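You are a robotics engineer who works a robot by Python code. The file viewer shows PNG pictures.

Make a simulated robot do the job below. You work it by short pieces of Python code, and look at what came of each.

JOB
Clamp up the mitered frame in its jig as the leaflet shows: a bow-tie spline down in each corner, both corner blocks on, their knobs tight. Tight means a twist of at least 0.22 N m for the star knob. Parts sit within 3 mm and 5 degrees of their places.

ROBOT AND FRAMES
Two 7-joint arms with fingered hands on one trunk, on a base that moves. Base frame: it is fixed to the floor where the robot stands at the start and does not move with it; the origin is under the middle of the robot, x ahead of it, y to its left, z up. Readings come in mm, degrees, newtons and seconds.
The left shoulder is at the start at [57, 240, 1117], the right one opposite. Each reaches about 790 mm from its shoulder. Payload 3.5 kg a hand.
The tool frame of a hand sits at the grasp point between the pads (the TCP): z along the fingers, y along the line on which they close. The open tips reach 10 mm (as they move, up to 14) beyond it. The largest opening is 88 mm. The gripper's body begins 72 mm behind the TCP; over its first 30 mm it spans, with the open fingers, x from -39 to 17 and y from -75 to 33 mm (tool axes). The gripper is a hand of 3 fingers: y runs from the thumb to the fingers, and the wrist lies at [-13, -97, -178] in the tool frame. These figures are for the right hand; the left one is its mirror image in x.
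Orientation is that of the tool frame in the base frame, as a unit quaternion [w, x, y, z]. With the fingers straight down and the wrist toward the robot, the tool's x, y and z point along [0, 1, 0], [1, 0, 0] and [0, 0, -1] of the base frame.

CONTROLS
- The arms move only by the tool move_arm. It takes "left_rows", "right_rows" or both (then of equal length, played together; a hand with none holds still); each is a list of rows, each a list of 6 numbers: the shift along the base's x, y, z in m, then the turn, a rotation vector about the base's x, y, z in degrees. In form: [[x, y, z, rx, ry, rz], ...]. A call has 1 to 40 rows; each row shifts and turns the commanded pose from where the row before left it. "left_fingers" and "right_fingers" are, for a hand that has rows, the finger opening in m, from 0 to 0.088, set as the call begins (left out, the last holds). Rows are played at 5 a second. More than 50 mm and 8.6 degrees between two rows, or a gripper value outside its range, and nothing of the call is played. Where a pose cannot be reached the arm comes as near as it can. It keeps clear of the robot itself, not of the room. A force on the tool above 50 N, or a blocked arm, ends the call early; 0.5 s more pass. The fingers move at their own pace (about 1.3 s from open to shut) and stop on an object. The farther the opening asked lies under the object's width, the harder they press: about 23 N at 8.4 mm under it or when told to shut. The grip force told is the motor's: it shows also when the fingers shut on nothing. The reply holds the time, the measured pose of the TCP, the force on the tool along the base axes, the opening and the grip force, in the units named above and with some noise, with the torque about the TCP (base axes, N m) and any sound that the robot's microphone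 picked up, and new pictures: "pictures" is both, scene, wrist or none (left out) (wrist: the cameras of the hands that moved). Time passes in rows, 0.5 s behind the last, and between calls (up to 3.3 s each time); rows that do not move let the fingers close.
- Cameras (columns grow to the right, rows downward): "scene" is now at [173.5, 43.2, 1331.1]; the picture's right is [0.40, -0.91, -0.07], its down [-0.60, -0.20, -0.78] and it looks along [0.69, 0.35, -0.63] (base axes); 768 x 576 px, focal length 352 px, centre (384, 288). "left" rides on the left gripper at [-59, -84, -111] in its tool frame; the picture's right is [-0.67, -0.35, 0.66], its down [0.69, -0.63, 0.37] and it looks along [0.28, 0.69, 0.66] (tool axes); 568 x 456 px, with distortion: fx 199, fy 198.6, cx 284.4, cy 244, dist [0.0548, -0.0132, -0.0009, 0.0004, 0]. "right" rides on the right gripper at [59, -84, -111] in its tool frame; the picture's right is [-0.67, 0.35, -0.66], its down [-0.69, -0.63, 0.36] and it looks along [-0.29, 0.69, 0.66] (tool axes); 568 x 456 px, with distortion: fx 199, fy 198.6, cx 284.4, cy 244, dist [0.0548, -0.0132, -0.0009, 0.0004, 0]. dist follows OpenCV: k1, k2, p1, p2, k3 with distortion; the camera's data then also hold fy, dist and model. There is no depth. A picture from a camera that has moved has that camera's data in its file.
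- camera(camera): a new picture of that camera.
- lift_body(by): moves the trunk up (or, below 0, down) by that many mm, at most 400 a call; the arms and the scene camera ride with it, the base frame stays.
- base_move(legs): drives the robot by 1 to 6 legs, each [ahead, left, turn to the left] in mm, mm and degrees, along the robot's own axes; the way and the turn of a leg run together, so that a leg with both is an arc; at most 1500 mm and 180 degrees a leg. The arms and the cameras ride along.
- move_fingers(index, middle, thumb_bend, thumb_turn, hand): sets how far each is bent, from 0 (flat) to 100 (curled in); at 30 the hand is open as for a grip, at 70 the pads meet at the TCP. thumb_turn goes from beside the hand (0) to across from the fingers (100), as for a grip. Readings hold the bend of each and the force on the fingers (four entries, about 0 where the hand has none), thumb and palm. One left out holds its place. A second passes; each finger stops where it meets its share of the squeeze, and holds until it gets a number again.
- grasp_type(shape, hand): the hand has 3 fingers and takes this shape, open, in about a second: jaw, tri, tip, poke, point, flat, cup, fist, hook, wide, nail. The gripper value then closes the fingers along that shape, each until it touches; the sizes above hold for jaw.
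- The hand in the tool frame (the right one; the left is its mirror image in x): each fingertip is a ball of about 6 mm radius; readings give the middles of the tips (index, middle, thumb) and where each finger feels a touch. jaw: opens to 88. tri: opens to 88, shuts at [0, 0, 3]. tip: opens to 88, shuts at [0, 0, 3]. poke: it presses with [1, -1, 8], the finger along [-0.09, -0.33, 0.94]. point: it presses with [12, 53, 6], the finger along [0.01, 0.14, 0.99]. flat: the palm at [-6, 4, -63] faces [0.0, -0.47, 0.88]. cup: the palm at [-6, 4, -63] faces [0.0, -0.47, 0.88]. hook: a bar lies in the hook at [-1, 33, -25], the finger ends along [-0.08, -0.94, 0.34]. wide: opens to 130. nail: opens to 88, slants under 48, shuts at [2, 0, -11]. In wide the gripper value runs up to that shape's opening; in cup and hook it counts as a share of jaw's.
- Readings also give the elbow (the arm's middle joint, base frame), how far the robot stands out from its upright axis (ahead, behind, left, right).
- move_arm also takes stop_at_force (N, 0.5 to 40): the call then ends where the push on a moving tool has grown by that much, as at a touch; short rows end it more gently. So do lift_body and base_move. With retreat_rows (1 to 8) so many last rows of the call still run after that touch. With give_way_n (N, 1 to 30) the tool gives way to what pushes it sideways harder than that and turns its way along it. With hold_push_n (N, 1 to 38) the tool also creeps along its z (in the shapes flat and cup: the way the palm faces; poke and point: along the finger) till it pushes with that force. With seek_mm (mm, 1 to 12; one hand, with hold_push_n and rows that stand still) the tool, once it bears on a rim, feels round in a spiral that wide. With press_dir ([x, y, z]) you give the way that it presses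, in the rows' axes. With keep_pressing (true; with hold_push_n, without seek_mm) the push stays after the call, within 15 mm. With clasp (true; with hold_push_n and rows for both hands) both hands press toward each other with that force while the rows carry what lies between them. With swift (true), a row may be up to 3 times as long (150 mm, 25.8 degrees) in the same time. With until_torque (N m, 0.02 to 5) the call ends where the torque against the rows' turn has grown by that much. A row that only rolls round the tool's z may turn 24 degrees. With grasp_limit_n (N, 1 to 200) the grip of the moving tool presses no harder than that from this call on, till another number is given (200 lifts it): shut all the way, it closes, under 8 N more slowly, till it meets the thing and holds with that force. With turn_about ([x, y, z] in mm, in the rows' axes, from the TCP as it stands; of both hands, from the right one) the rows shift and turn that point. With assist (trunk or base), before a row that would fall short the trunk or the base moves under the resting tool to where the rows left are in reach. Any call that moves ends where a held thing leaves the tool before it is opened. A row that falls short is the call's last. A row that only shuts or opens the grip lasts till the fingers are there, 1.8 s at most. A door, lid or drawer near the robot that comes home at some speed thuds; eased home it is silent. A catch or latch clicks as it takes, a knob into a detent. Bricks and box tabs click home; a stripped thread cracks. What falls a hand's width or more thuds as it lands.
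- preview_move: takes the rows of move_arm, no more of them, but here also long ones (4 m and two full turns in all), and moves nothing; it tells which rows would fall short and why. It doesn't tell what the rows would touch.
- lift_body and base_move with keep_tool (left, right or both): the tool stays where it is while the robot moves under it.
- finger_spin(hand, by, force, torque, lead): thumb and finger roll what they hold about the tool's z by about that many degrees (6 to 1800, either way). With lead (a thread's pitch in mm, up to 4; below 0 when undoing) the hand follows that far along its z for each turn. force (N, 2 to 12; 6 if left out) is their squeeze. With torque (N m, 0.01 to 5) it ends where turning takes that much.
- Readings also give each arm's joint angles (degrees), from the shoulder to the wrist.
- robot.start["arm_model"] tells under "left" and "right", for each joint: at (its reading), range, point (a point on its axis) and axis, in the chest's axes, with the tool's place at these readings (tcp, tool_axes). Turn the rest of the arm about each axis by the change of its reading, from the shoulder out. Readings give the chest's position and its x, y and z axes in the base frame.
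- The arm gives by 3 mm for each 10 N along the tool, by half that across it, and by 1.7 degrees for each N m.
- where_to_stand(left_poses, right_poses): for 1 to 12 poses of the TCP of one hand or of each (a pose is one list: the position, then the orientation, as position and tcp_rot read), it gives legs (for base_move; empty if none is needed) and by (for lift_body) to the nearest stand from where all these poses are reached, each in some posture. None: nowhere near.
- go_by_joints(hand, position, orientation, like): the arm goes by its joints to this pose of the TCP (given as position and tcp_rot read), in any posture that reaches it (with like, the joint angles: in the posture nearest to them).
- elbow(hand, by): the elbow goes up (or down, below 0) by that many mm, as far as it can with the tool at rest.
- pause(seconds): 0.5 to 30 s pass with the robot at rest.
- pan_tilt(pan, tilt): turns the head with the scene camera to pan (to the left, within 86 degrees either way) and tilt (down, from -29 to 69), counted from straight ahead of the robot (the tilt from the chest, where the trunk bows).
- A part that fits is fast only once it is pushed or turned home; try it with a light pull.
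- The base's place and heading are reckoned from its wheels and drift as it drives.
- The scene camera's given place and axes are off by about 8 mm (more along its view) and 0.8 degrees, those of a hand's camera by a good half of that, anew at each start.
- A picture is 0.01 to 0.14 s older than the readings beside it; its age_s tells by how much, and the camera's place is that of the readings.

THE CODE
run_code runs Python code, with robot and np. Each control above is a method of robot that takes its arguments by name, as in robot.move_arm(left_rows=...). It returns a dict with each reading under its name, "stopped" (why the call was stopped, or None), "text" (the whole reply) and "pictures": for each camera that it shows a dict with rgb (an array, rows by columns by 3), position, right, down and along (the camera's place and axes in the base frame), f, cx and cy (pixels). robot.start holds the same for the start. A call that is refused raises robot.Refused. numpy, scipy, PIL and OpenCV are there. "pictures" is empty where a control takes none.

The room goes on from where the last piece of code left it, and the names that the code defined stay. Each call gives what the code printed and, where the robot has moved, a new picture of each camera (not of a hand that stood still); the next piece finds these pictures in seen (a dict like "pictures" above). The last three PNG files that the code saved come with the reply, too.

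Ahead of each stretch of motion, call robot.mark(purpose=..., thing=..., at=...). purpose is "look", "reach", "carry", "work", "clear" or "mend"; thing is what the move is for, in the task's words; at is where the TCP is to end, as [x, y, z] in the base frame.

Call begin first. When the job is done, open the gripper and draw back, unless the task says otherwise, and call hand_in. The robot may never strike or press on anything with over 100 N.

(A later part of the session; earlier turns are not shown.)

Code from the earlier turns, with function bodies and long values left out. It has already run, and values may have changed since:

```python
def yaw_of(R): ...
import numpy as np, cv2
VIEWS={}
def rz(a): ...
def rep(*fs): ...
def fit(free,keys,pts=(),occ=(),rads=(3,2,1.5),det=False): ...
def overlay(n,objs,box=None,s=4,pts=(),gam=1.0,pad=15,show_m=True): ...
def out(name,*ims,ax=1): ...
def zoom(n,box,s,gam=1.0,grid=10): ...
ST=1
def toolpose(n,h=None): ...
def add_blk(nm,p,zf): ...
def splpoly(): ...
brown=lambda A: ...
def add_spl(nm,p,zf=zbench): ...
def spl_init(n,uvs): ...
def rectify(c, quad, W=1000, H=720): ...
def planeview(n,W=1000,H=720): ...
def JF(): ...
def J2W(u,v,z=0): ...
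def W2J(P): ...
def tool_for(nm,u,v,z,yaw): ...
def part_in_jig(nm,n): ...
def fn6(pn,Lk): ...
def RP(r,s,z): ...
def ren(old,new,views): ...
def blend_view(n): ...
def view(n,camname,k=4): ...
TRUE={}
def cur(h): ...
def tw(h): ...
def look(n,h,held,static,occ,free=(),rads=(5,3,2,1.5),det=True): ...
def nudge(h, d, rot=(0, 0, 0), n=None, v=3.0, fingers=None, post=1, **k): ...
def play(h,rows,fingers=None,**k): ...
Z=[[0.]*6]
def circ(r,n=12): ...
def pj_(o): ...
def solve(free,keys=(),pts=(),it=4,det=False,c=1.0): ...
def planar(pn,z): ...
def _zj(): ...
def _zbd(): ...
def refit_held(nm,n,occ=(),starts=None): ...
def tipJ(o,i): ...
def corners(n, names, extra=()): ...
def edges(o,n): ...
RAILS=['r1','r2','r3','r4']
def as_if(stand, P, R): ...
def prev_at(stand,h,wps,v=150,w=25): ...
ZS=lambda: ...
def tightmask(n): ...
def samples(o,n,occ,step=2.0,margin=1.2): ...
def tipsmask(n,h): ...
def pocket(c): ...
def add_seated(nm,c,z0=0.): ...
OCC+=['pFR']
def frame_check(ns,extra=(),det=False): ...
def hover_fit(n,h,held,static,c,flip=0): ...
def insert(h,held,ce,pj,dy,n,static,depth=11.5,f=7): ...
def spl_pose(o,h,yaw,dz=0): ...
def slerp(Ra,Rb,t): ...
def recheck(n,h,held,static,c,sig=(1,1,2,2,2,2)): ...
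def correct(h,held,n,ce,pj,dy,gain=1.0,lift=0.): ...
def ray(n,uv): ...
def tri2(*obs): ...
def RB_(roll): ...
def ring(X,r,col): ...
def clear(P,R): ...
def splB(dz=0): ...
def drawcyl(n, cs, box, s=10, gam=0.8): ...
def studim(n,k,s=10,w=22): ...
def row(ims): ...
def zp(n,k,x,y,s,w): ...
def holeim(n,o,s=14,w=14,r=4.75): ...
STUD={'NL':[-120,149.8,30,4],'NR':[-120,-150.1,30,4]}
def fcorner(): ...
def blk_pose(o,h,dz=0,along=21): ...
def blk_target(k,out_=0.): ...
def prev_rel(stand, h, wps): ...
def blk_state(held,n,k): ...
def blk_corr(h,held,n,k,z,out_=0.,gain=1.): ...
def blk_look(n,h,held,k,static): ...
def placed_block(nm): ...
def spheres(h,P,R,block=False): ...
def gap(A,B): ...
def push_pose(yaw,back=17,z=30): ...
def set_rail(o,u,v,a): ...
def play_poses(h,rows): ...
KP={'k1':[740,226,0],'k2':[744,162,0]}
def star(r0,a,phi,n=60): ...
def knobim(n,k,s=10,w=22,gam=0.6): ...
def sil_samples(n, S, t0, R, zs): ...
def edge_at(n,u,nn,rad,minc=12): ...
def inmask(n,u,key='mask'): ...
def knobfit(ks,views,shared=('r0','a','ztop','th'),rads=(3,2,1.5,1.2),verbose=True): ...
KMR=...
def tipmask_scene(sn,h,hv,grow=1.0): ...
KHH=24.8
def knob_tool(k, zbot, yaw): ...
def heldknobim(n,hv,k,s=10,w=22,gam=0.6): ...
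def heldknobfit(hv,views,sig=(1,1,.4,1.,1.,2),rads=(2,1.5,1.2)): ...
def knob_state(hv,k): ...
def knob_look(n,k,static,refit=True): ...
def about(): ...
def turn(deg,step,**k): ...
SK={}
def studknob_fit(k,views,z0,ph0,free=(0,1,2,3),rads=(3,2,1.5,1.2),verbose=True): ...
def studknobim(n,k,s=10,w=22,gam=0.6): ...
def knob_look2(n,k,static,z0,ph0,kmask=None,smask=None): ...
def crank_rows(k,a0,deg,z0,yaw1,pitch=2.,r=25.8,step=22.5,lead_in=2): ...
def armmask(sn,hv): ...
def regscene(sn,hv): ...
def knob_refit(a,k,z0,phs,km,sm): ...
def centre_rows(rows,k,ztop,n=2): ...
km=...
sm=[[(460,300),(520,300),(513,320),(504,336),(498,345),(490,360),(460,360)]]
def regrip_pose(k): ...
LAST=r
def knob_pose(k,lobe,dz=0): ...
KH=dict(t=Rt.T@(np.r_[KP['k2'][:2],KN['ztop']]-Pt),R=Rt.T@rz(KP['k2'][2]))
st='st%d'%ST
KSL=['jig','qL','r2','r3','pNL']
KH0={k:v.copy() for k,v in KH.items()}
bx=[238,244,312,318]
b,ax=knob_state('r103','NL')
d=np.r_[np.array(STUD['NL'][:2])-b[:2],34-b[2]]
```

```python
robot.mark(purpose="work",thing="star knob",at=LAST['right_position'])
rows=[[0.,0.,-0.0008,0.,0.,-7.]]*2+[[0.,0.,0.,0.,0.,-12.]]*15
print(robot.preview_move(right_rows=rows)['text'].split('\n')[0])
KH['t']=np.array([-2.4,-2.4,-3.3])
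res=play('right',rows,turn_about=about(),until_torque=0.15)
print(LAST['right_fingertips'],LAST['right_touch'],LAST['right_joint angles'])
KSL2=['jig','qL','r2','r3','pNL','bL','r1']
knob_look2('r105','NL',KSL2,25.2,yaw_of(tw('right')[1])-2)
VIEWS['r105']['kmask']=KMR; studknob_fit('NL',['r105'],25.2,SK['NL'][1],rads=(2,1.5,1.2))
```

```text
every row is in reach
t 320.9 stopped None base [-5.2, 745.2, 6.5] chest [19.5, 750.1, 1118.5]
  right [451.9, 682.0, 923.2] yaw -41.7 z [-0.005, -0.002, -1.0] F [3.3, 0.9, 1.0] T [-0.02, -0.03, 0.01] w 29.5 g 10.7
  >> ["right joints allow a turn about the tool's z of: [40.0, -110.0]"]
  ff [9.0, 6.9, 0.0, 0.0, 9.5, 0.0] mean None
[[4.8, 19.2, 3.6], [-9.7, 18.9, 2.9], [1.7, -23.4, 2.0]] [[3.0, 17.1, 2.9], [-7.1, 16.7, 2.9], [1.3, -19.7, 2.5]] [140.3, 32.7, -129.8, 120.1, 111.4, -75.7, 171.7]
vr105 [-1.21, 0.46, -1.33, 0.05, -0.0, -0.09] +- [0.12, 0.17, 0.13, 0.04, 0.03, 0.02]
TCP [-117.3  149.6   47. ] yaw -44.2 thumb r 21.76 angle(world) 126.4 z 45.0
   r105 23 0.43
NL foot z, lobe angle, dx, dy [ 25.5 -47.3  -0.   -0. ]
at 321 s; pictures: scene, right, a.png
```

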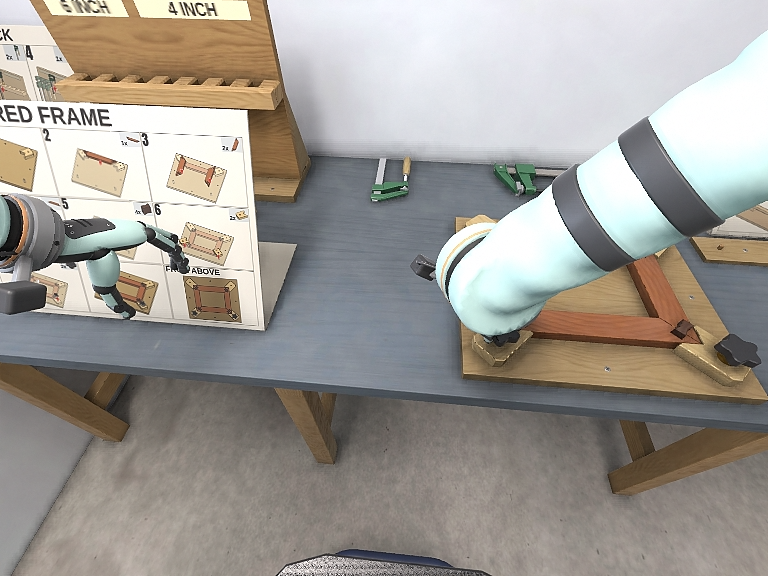

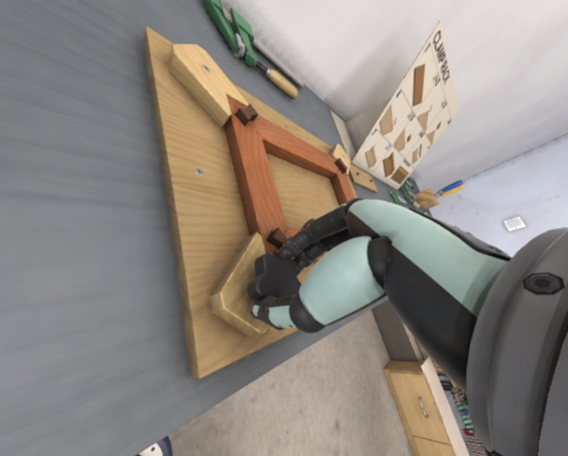

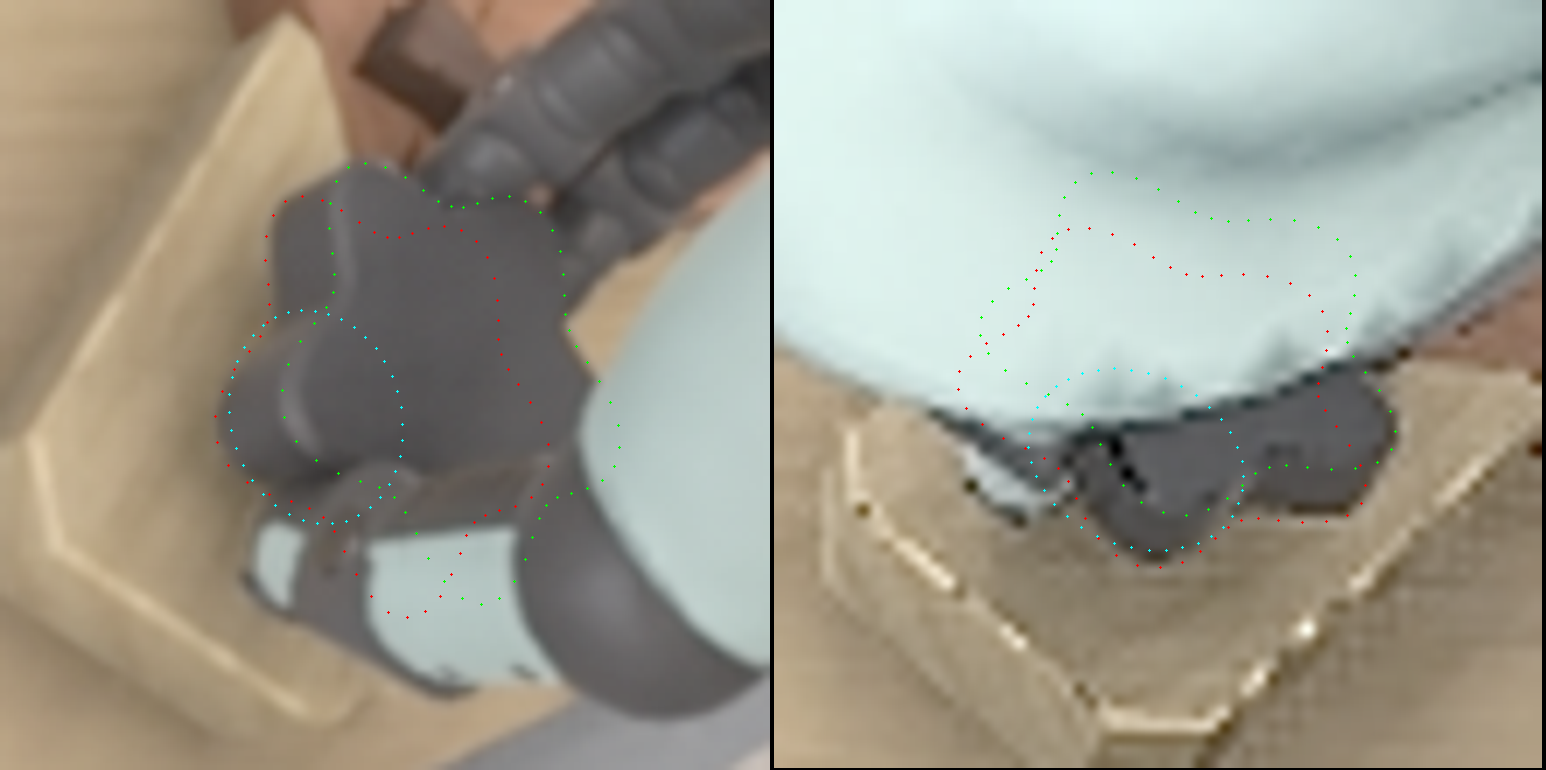

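```python
res=play('right',nudge('right',[-0.3,0,2.4],n=2),stop_at_force=5); print(LAST['right_ft_force'])
knob_look2('r106','NL',KSL2,25.4,SK['NL'][1]); VIEWS['r106']['kmask']=KMR; studknob_fit('NL',['r106'],25.4,SK['NL'][1],rads=(2,1.5,1.2))
```

```text
t 321.4 stopped None base [-5.2, 745.2, 6.5] chest [19.5, 750.1, 1118.4]
  right [451.5, 682.3, 924.4] yaw -41.7 z [-0.005, -0.002, -1.0] F [2.2, 0.2, -4.3] T [-0.02, 0.0, 0.0] w 29.2 g 10.3
  >> ["right joints allow a turn about the tool's z of: [40.0, -100.0]"]
  ff [7.4, 6.9, 0.0, 0.1, 9.2, 0.0] mean None
[2.2, 0.2, -4.3]
vr106 [-1.26, 0.5, -0.86, 0.04, 0.01, -0.11] +- [0.12, 0.17, 0.13, 0.04, 0.03, 0.02]
TCP [-117.1  149.5   47.5] yaw -44.1 thumb r 23.09 angle(world) 129.0 z 45.1
   r106 24 0.39
NL foot z, lobe angle, dx, dy [ 25.5 -47.5   0.   -0. ]
at 321 s; pictures: scene, a.png
```

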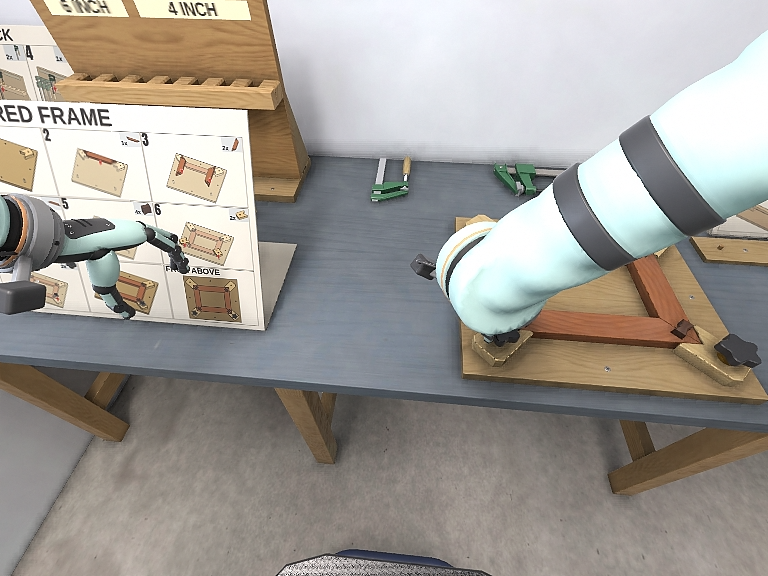

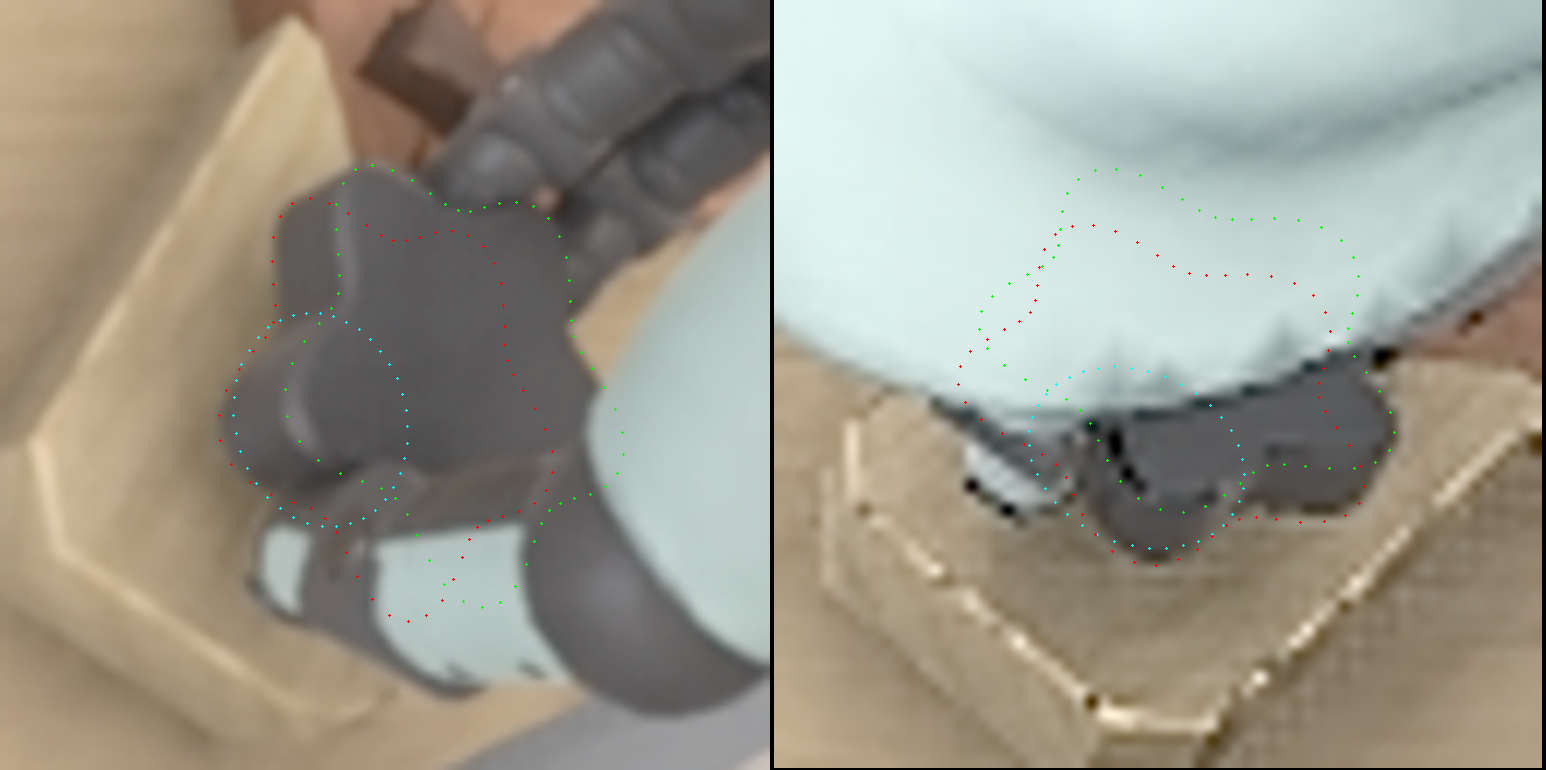

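```python
a0=SK['NL'][1]+180
rows=Z*2+crank_rows('NL',a0,810,SK['NL'][0]+KHH-5.0-1.2,20,pitch=1.25,r=23.2,lead_in=2)
pv=robot.preview_move(right_rows=rows)['text'].split('\n')[0]; print(len(rows),pv)
assert 'every row' in pv
res=play('right',rows,fingers=66)
print(LAST['right_fingertips'],LAST.get('right_touch'))
knob_look2('r107','NL',KSL2,22.7,a0-810+16-180)
print(SK['NL'])
```

```text
40 every row is in reach
t 330.9 stopped None base [-5.2, 745.2, 6.5] chest [19.0, 750.3, 1119.0]
  right [502.5, 715.6, 922.3] yaw 22.2 z [0.002, 0.003, -1.0] F [0.1, 3.4, 0.8] T [0.0, 0.03, -0.11] w 63.9 g 0.0
  >> ["right joints allow a turn about the tool's z of: [100.0, -30.0]"]
  ff [0.0, 0.0, 0.0, 0.0, 2.2, 0.1] mean None
[[5.3, 39.5, 4.0], [-9.1, 39.6, 4.4], [0.8, -36.1, 2.8]] [None, None, [-3.3, -41.8, 2.9]]
vr107 [-1.26, 0.38, -1.04, 0.14, 0.09, -0.08] +- [0.11, 0.16, 0.11, 0.06, 0.03, 0.04]
TCP [-63.4 176.7  45.2] yaw 19.9 thumb r 28.0 angle(world) 43.0 z 42.2
[  22.7 -841.5    0.     0. ]
at 331 s; pictures: scene, right, a.png
```

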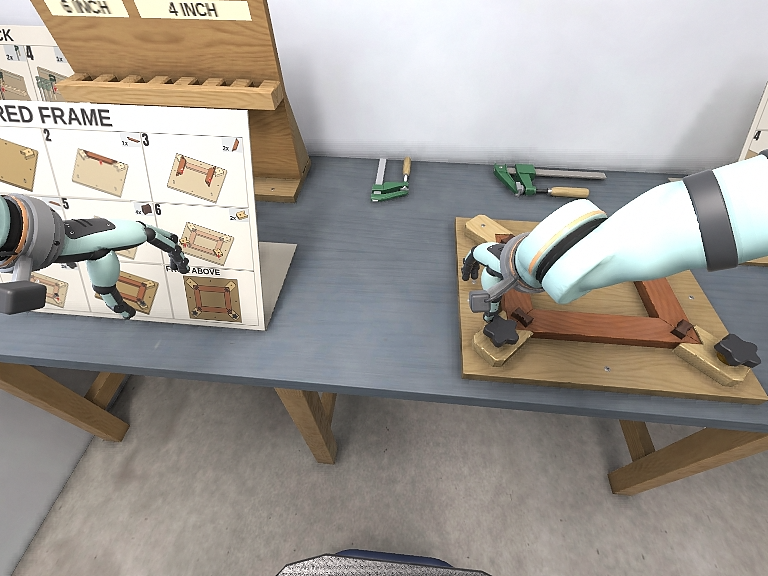

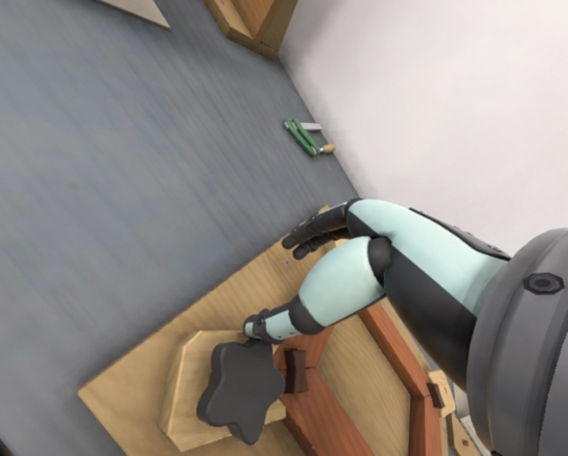

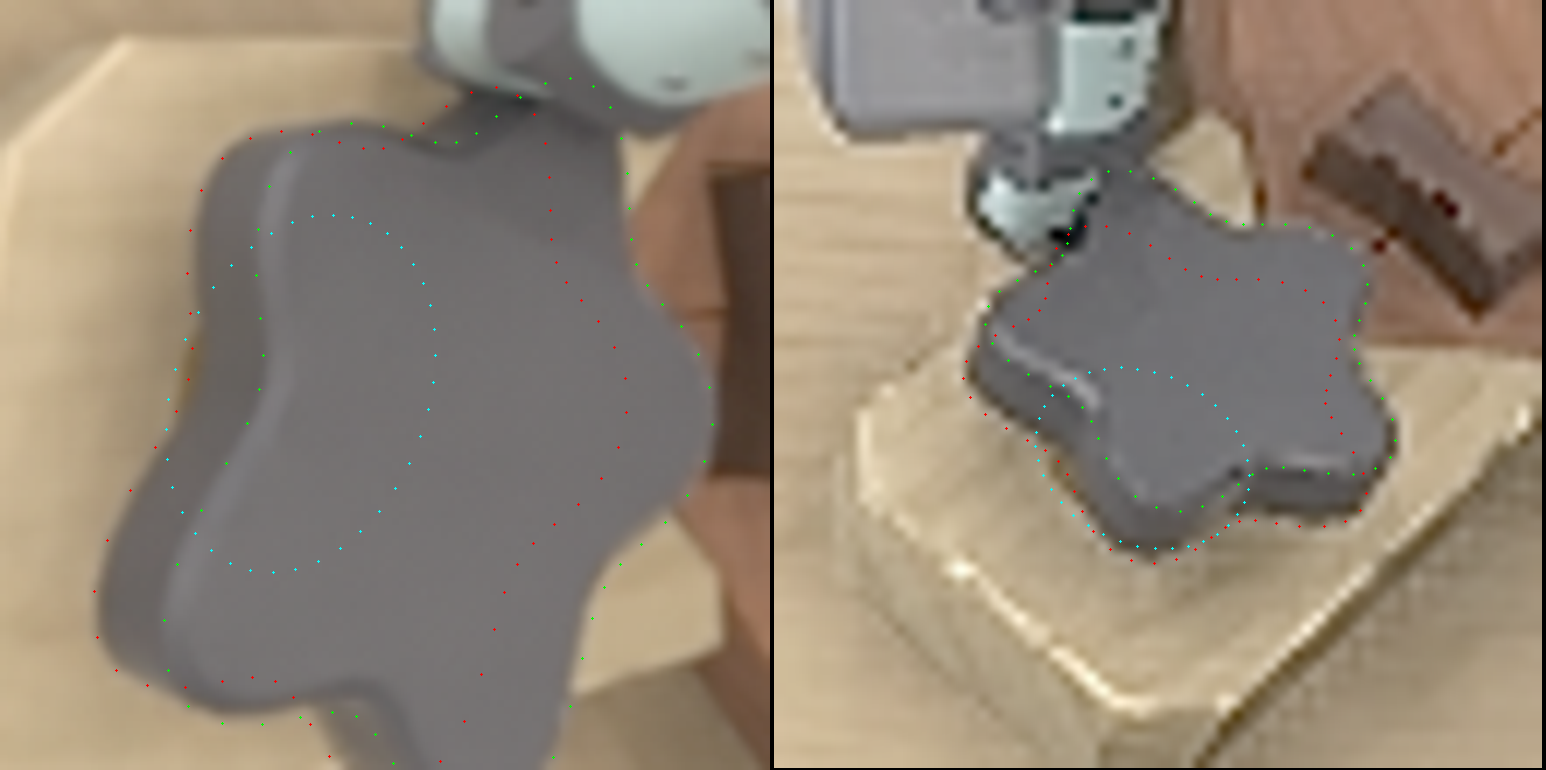

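```python
SK['NL'][1]=-841.5+720+144
knob_refit('107','NL',22.7,(SK['NL'][1],),[[(238,310),(300,300),(300,346),(272,345),(250,343),(238,338)]],[[(465,290),(510,290),(505,318),(497,321),(494,327),(484,327),(465,320)]])
```

```text
vs107 [-0.14, 0.17, -0.1, 0.0, -0.05, -0.04] +- [0.26, 0.3, 0.27, 0.03, 0.03, 0.02]
   r107 51 0.47
NL foot z, lobe angle, dx, dy [22.2 22.8  0.2  0.1]
   s107 43 0.32
NL foot z, lobe angle, dx, dy [23.3 20.7  0.1  0.2]
   r107 51 0.47
   s107 44 0.39
NL foot z, lobe angle, dx, dy [22.5 22.7  0.2  0.1]
at 331 s; pictures: a.png
```

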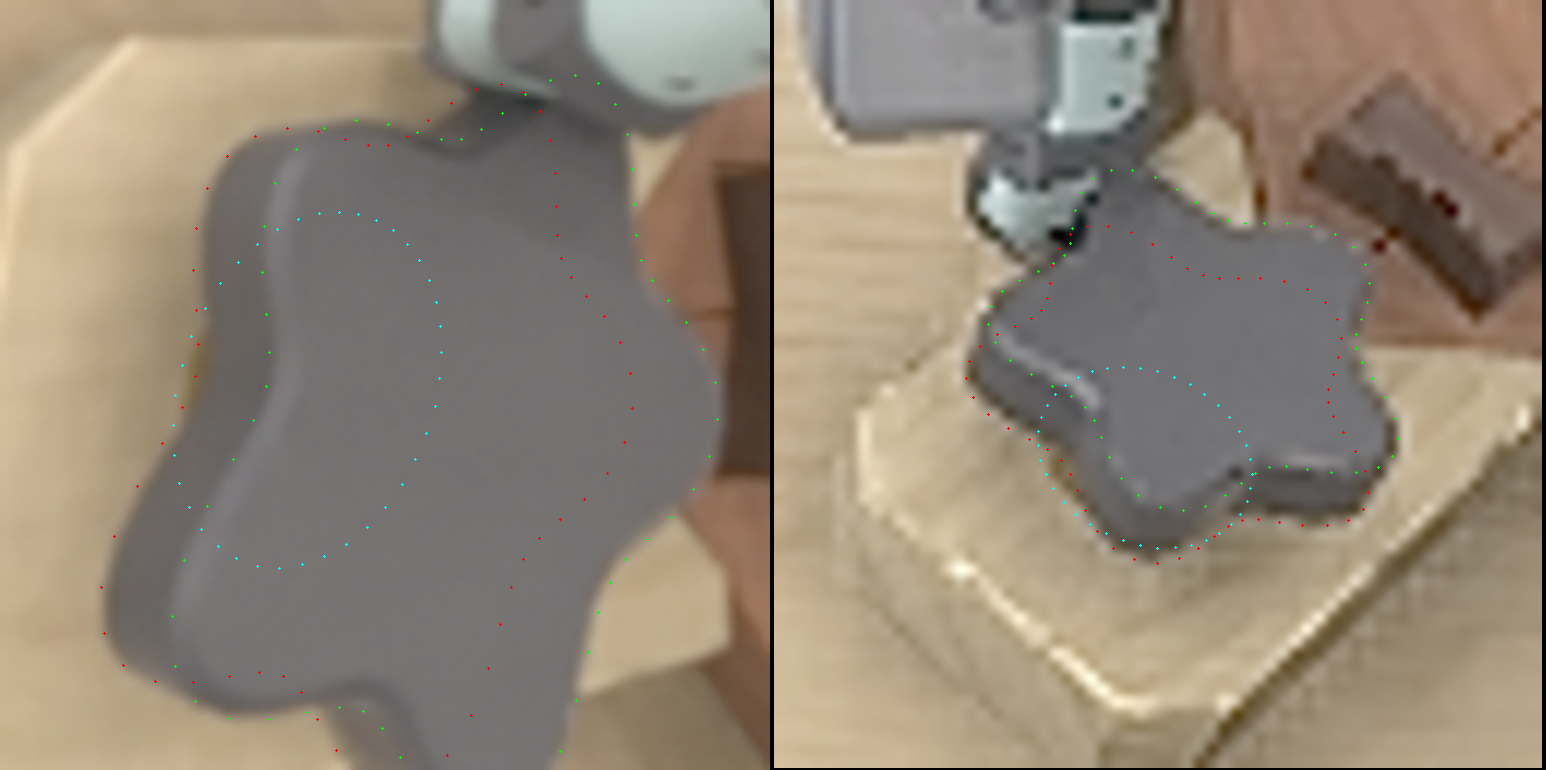

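```python
rows=crank_rows('NL',42.5,825,22.6+KHH-5.0,146,pitch=1.25,r=22.9,lead_in=1)
rows+=centre_rows(rows,'NL',19.8+KHH)
pv=robot.preview_move(right_rows=rows)['text'].split('\n')[0]; print(len(rows),pv)
assert 'every row' in pv
res=play('right',rows)
knob_look2('r108','NL',KSL,19.9,150)
knob_refit('108','NL',19.9,(126,138,150,162,174,186),km,sm)
print(W2J(regrip_pose('NL')[0]),yaw_of(regrip_pose('NL')[1]),LAST['right_joint angles'])
```

```text
40 every row is in reach
t 339.8 stopped None base [-5.2, 745.2, 6.5] chest [19.2, 750.0, 1118.5]
  right [445.7, 681.0, 916.8] yaw 148.5 z [0.001, -0.011, -1.0] F [0.1, -0.8, 0.0] T [-0.01, 0.01, 0.01] w 68.0 g 0.0
  >> ["right joints allow a turn about the tool's z of: [230.0, -360.0]"]
  ff [0.0, 0.1, 0.1, 0.1, 0.0, 0.0] mean None
vr108 [-0.8, -0.23, 0.15, 0.04, 0.14, -0.01] +- [0.15, 0.19, 0.13, 0.07, 0.06, 0.04]
TCP [-123.2  147.8   40.9] yaw 146.0 thumb r 38.35 angle(world) -39.1 z 38.3
vs108 [-0.23, 0.12, -0.01, -0.01, -0.03, -0.04] +- [0.25, 0.29, 0.26, 0.03, 0.03, 0.02]
   r108 33 0.34
NL foot z, lobe angle, dx, dy [ 19.3 148.8   0.    1. ]
   s108 23 0.24
NL foot z, lobe angle, dx, dy [ 20.8 150.7   0.    0.6]
   r108 34 0.39
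   s108 24 0.27
NL foot z, lobe angle, dx, dy [ 20.2 149.7   0.5   0.3]
[-122.4  149.7   42.4] 153.4085721281439 [122.6, 48.4, -127.0, 93.0, -36.8, 74.7, 41.9]
at 340 s; pictures: scene, right, a.png
```

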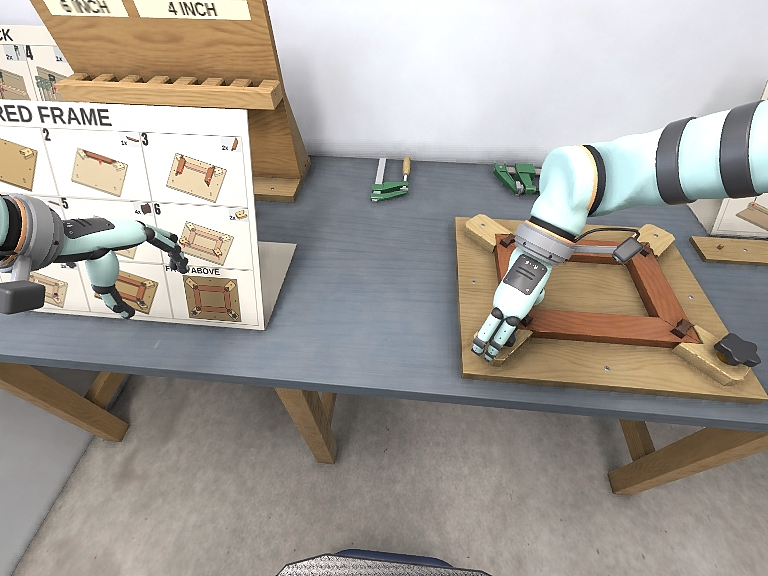

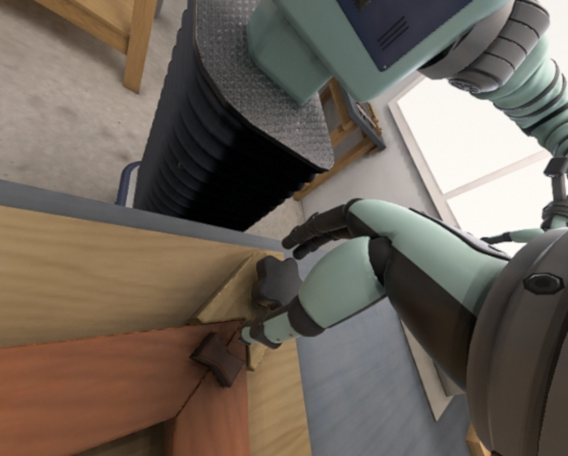

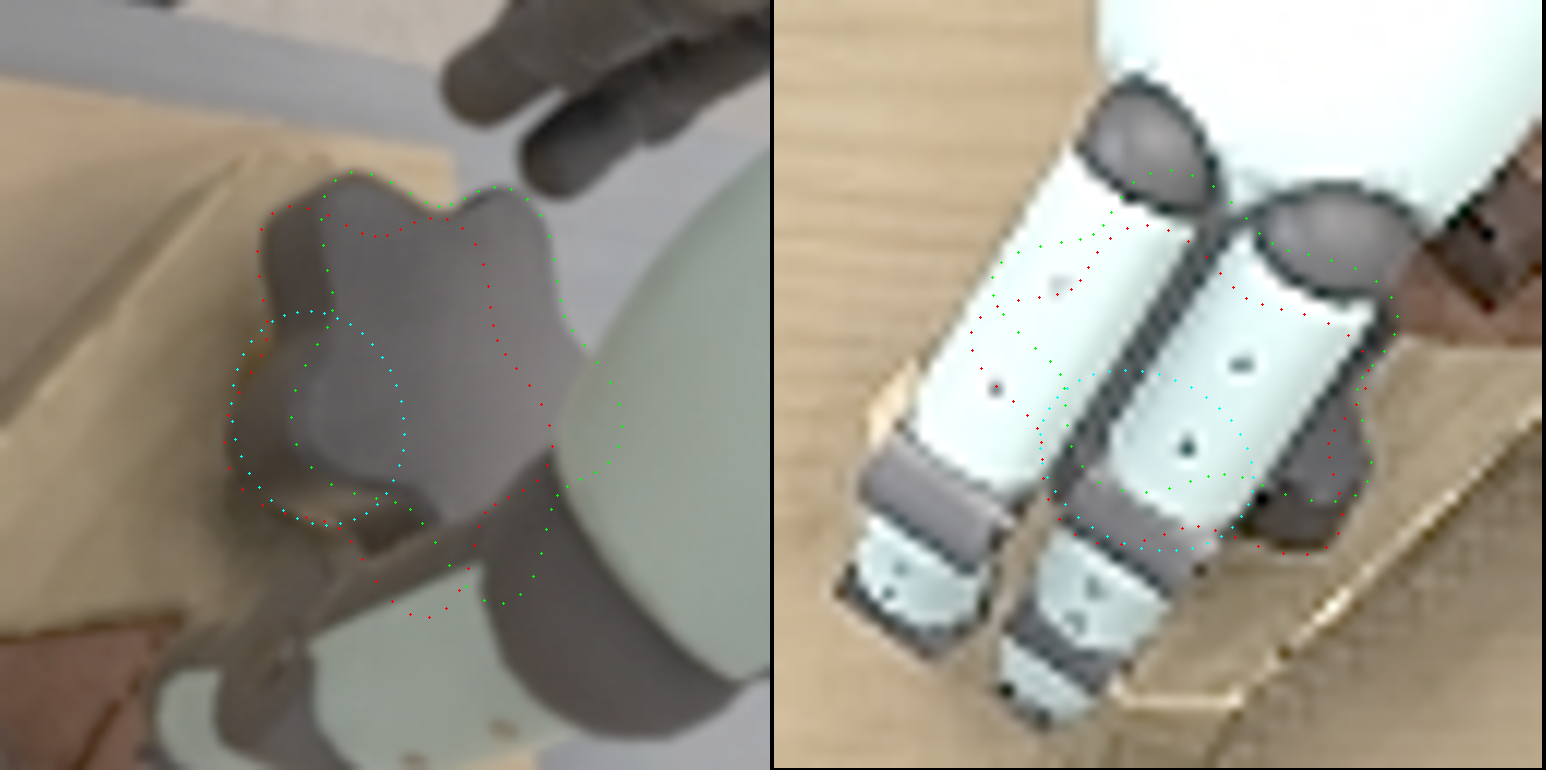

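```python
res=play('right',nudge('right',[0.9,2.2,1.2],[0,0,7],n=1)+Z*4,fingers=0,grasp_limit_n=15); print(LAST['right_fingertips'],LAST['right_touch'])
KH['t']=np.array([-1.4,-2.0,0])
print(robot.preview_move(right_rows=[[0,0,0,0,0,-5.]]*40)['text'].split('\n')[0])
res=turn(-200,5.0,until_torque=0.2)
print(LAST['right_touch'],LAST['right_fingertips'],LAST['right_joint angles'],LAST['right_torque'])
knob_look2('r109','NL',KSL2,19.5,yaw_of(tw('right')[1])-3)
```

```text
t 341.3 stopped None base [-5.2, 745.2, 6.5] chest [19.3, 750.1, 1118.5]
  right [447.5, 683.4, 919.2] yaw 155.7 z [0.002, -0.006, -1.0] F [-1.0, 1.1, 1.3] T [0.03, 0.01, 0.0] w 35.5 g 0.2
  >> ["right joints allow a turn about the tool's z of: [90.0, -360.0]"]
  ff [0.1, 1.2, 0.1, 0.1, 0.4, 0.0] mean [-0.08, 0.13, 0.45]
[[5.1, 24.1, 4.4], [-9.5, 21.0, 4.5], [0.6, -26.0, 3.1]] [None, [-4.6, 18.1, 4.0], [0.8, -19.4, 2.7]]
every row is in reach
t 350.9 stopped stopped in row 40 (right hand): the torque grew by the amount asked; the commanded pose is now the measured one base [-5.2, 745.2, 6.5] chest [17.8, 749.9, 1120.6]
  right [451.6, 682.3, 919.0] yaw -37.8 z [-0.001, 0.002, -1.0] F [-0.3, -1.0, 0.7] T [0.01, -0.05, 0.16] w 28.6 g 15.1
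  >> ["right joints allow a turn about the tool's z of: [50.0, -110.0]", 'stopped in row 40 (right hand): the torque grew by the amount asked; the commanded pose is now the measured one']
  ff [11.5, 7.0, 0.0, 0.0, 14.3, 0.0] mean None
[[2.8, 17.4, 3.3], [-7.0, 16.9, 2.6], [-0.5, -20.0, 3.0]] [[5.5, 18.6, 3.0], [-9.8, 19.4, 3.4], [0.3, -23.4, 2.0]] [136.8, 34.9, -127.2, 121.3, 106.6, -78.5, 172.1] [0.01, -0.05, 0.16]
vr109 [-1.54, 0.39, -0.68, 0.04, 0.0, -0.06] +- [0.13, 0.17, 0.12, 0.04, 0.04, 0.03]
TCP [-117.1  150.2   41.9] yaw -40.2 thumb r 21.78 angle(world) 133.0 z 39.9
at 351 s; pictures: scene, right, a.png
```

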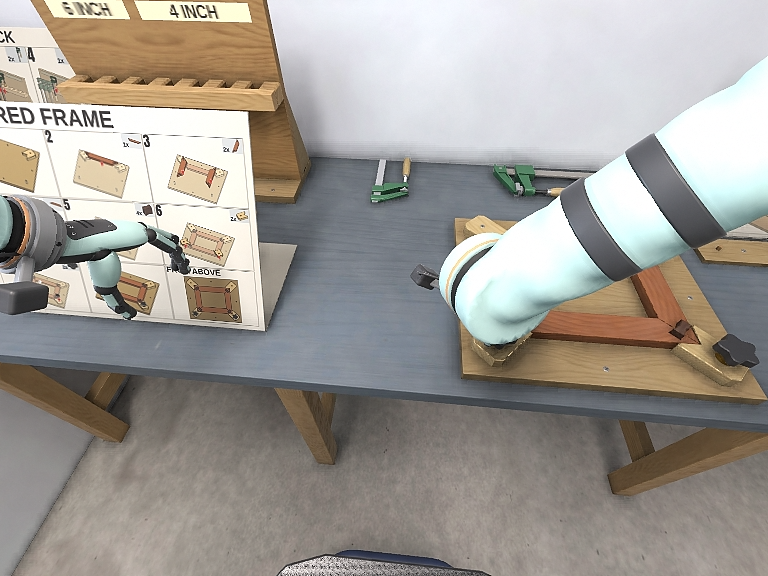

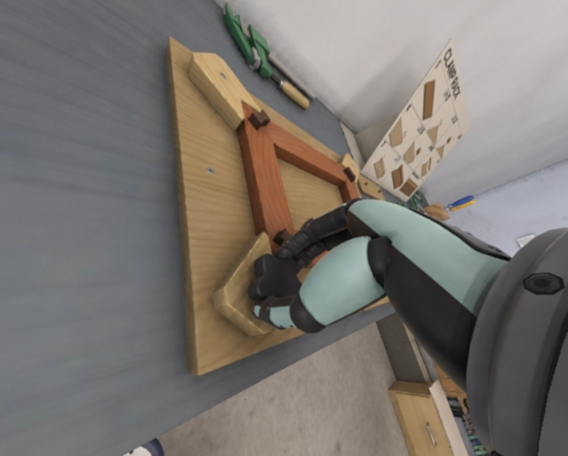

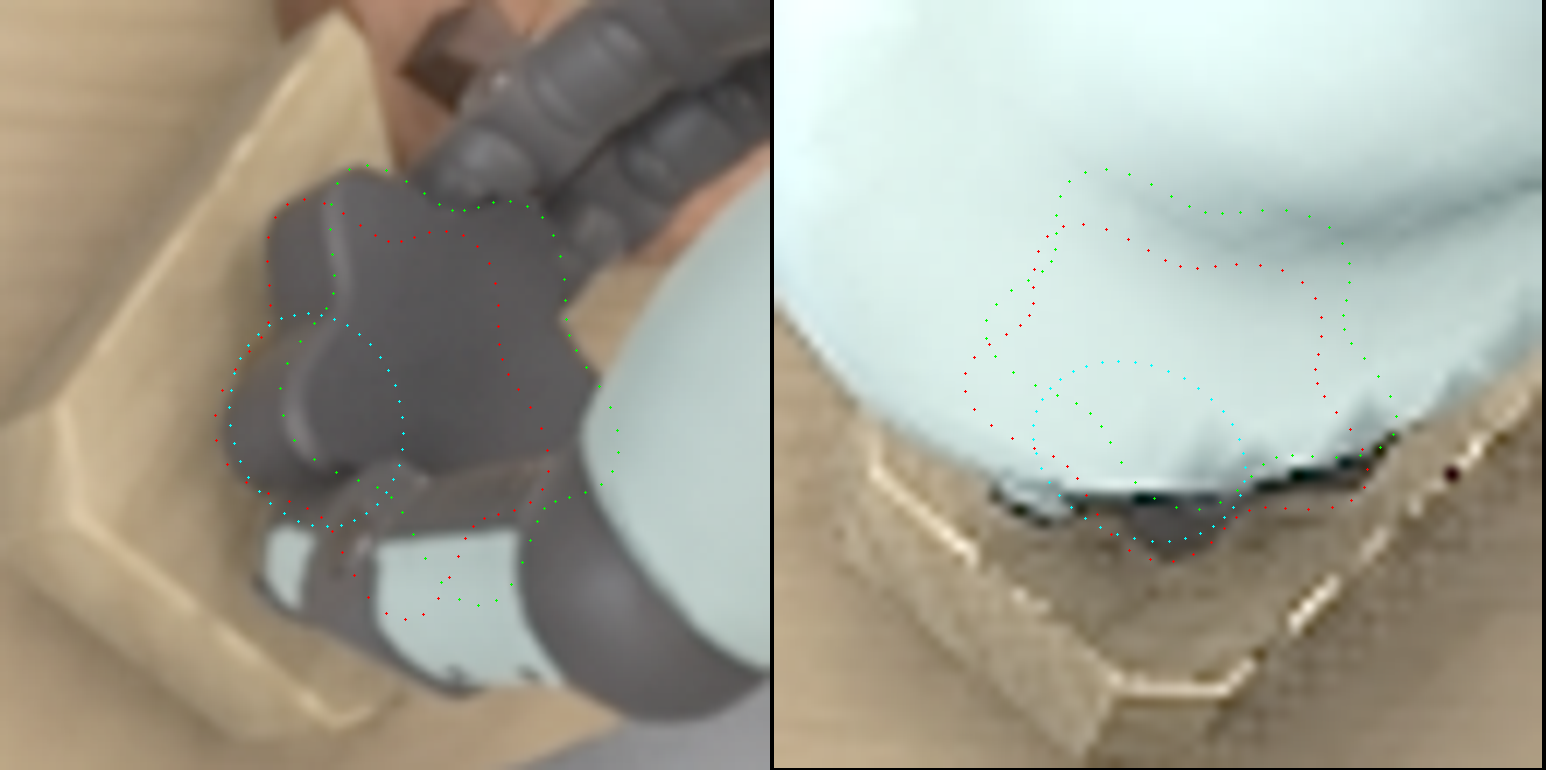

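```python
print(robot.preview_move(right_rows=[[0,0,0,0,0,-1.5]]*22)['text'].split('\n')[0])
res=turn(-33,1.5,until_torque=0.18)
print(LAST['right_touch'],LAST['right_fingertips'],LAST['right_torque'],LAST['right_ft_force'])
print(res['text'][-300:])
knob_look2('r110','NL',KSL2,19.5,yaw_of(tw('right')[1]))
for a in ('109','110'):
    VIEWS['r'+a]['kmask']=KMR; studknob_fit('NL',['r'+a],19.5,yaw_of(toolpose('r'+a)[1])-1,rads=(2,1.5,1.2))
```

```text
every row is in reach
t 357.8 stopped stopped in row 21 (right hand): the torque grew by the amount asked; the commanded pose is now the measured one base [-5.2, 745.2, 6.5] chest [17.5, 750.3, 1120.6]
  right [451.5, 683.3, 918.8] yaw -65.4 z [0.0, -0.002, -1.0] F [-0.5, 0.0, 0.5] T [0.03, 0.0, 0.24] w 28.8 g 15.0
  >> ["right joints allow a turn about the tool's z of: [20.0, -360.0]", 'stopped in row 21 (right hand): the torque grew by the amount asked; the commanded pose is now the measured one']
  ff [13.9, 7.0, 0.0, 0.0, 14.1, 0.0] mean None
[[3.2, 17.1, 2.5], [-7.6, 16.9, 3.6], [1.2, -20.1, 3.7]] [[4.8, 19.8, 2.3], [-9.8, 19.4, 3.4], [1.3, -23.2, 3.0]] [0.03, 0.0, 0.24] [-0.5, 0.0, 0.5]
[491.0, 251.0, 599.0, 299.0]
chest position: [17.5, 750.3, 1120.6]
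chest axes: [[0.9782, 0.1119, -0.1752], [-0.1139, 0.9935, -0.0015], [0.1739, 0.0214, 0.9845]]
head pan, tilt: [4.1, 40.0]
stopped in row 21 (right hand): the torque grew by the amount asked; the commanded pose is now the measured one
vr110 [-0.8, 0.96, -0.13, -0.0, -0.04, -0.11] +- [0.11, 0.13, 0.11, 0.03, 0.03, 0.02]
TCP [-117.   149.2   41.9] yaw -67.8 thumb r 22.02 angle(world) 101.9 z 38.8
   r109 24 0.3
NL foot z, lobe angle, dx, dy [ 19.9 -40.5   0.2   0. ]
   r110 20 0.27
NL foot z, lobe angle, dx, dy [ 19.5 -66.5   0.1  -0.1]
at 358 s; pictures: scene, right, a.png
```

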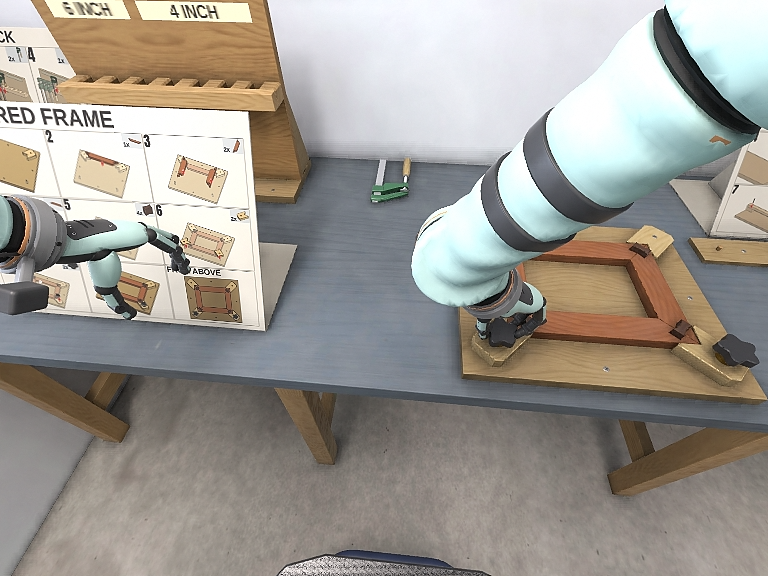

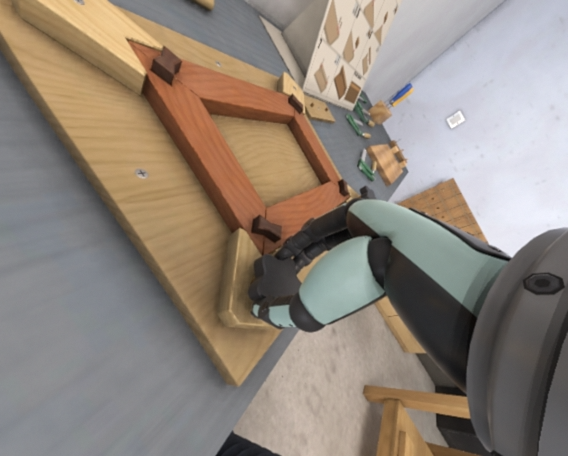

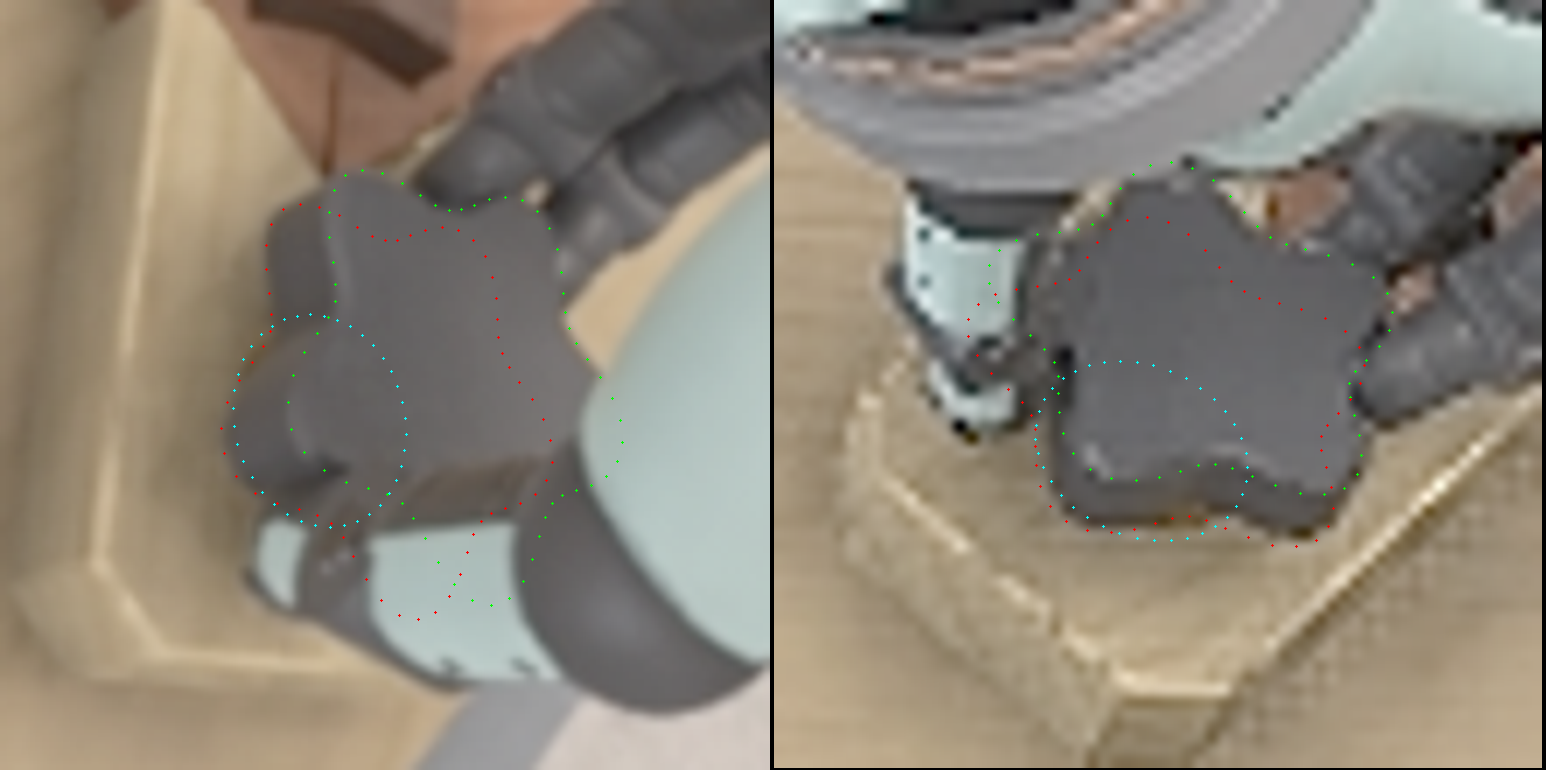

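```python
res=turn(-4,1.0,until_torque=0.25)
print(LAST['right_torque'],LAST['right_ft_force'],LAST['right_finger forces'],LAST['right_joint angles'])
knob_look2('r111','NL',KSL2,19.5,-67); VIEWS['r111']['kmask']=KMR; studknob_fit('NL',['r111'],19.5,-67,rads=(2,1.5,1.2))
```

```text
t 358.9 stopped None base [-5.2, 745.2, 6.5] chest [18.8, 750.8, 1121.1]
  right [452.0, 683.4, 918.8] yaw -69.4 z [0.004, -0.001, -1.0] F [-0.2, -0.4, 1.2] T [0.01, 0.0, 0.39] w 28.8 g 14.6
  >> ["right joints allow a turn about the tool's z of: [10.0, -360.0]"]
  ff [15.0, 7.2, 0.1, 0.0, 16.2, 0.0] mean None
[0.01, 0.0, 0.39] [-0.2, -0.4, 1.2] [15.0, 7.2, 0.1, 0.0, 16.2, 0.0] [146.0, 18.0, -140.8, 108.0, 140.0, -69.0, 173.0]
vr111 [-0.72, 0.66, -0.99, -0.05, -0.02, -0.1] +- [0.11, 0.12, 0.11, 0.03, 0.03, 0.02]
TCP [-116.6  149.2   41.7] yaw -71.8 thumb r 22.68 angle(world) 101.1 z 39.0
   r111 18 0.22
NL foot z, lobe angle, dx, dy [ 19.3 -67.4   0.   -0. ]
at 359 s; pictures: scene, right, a.png
```

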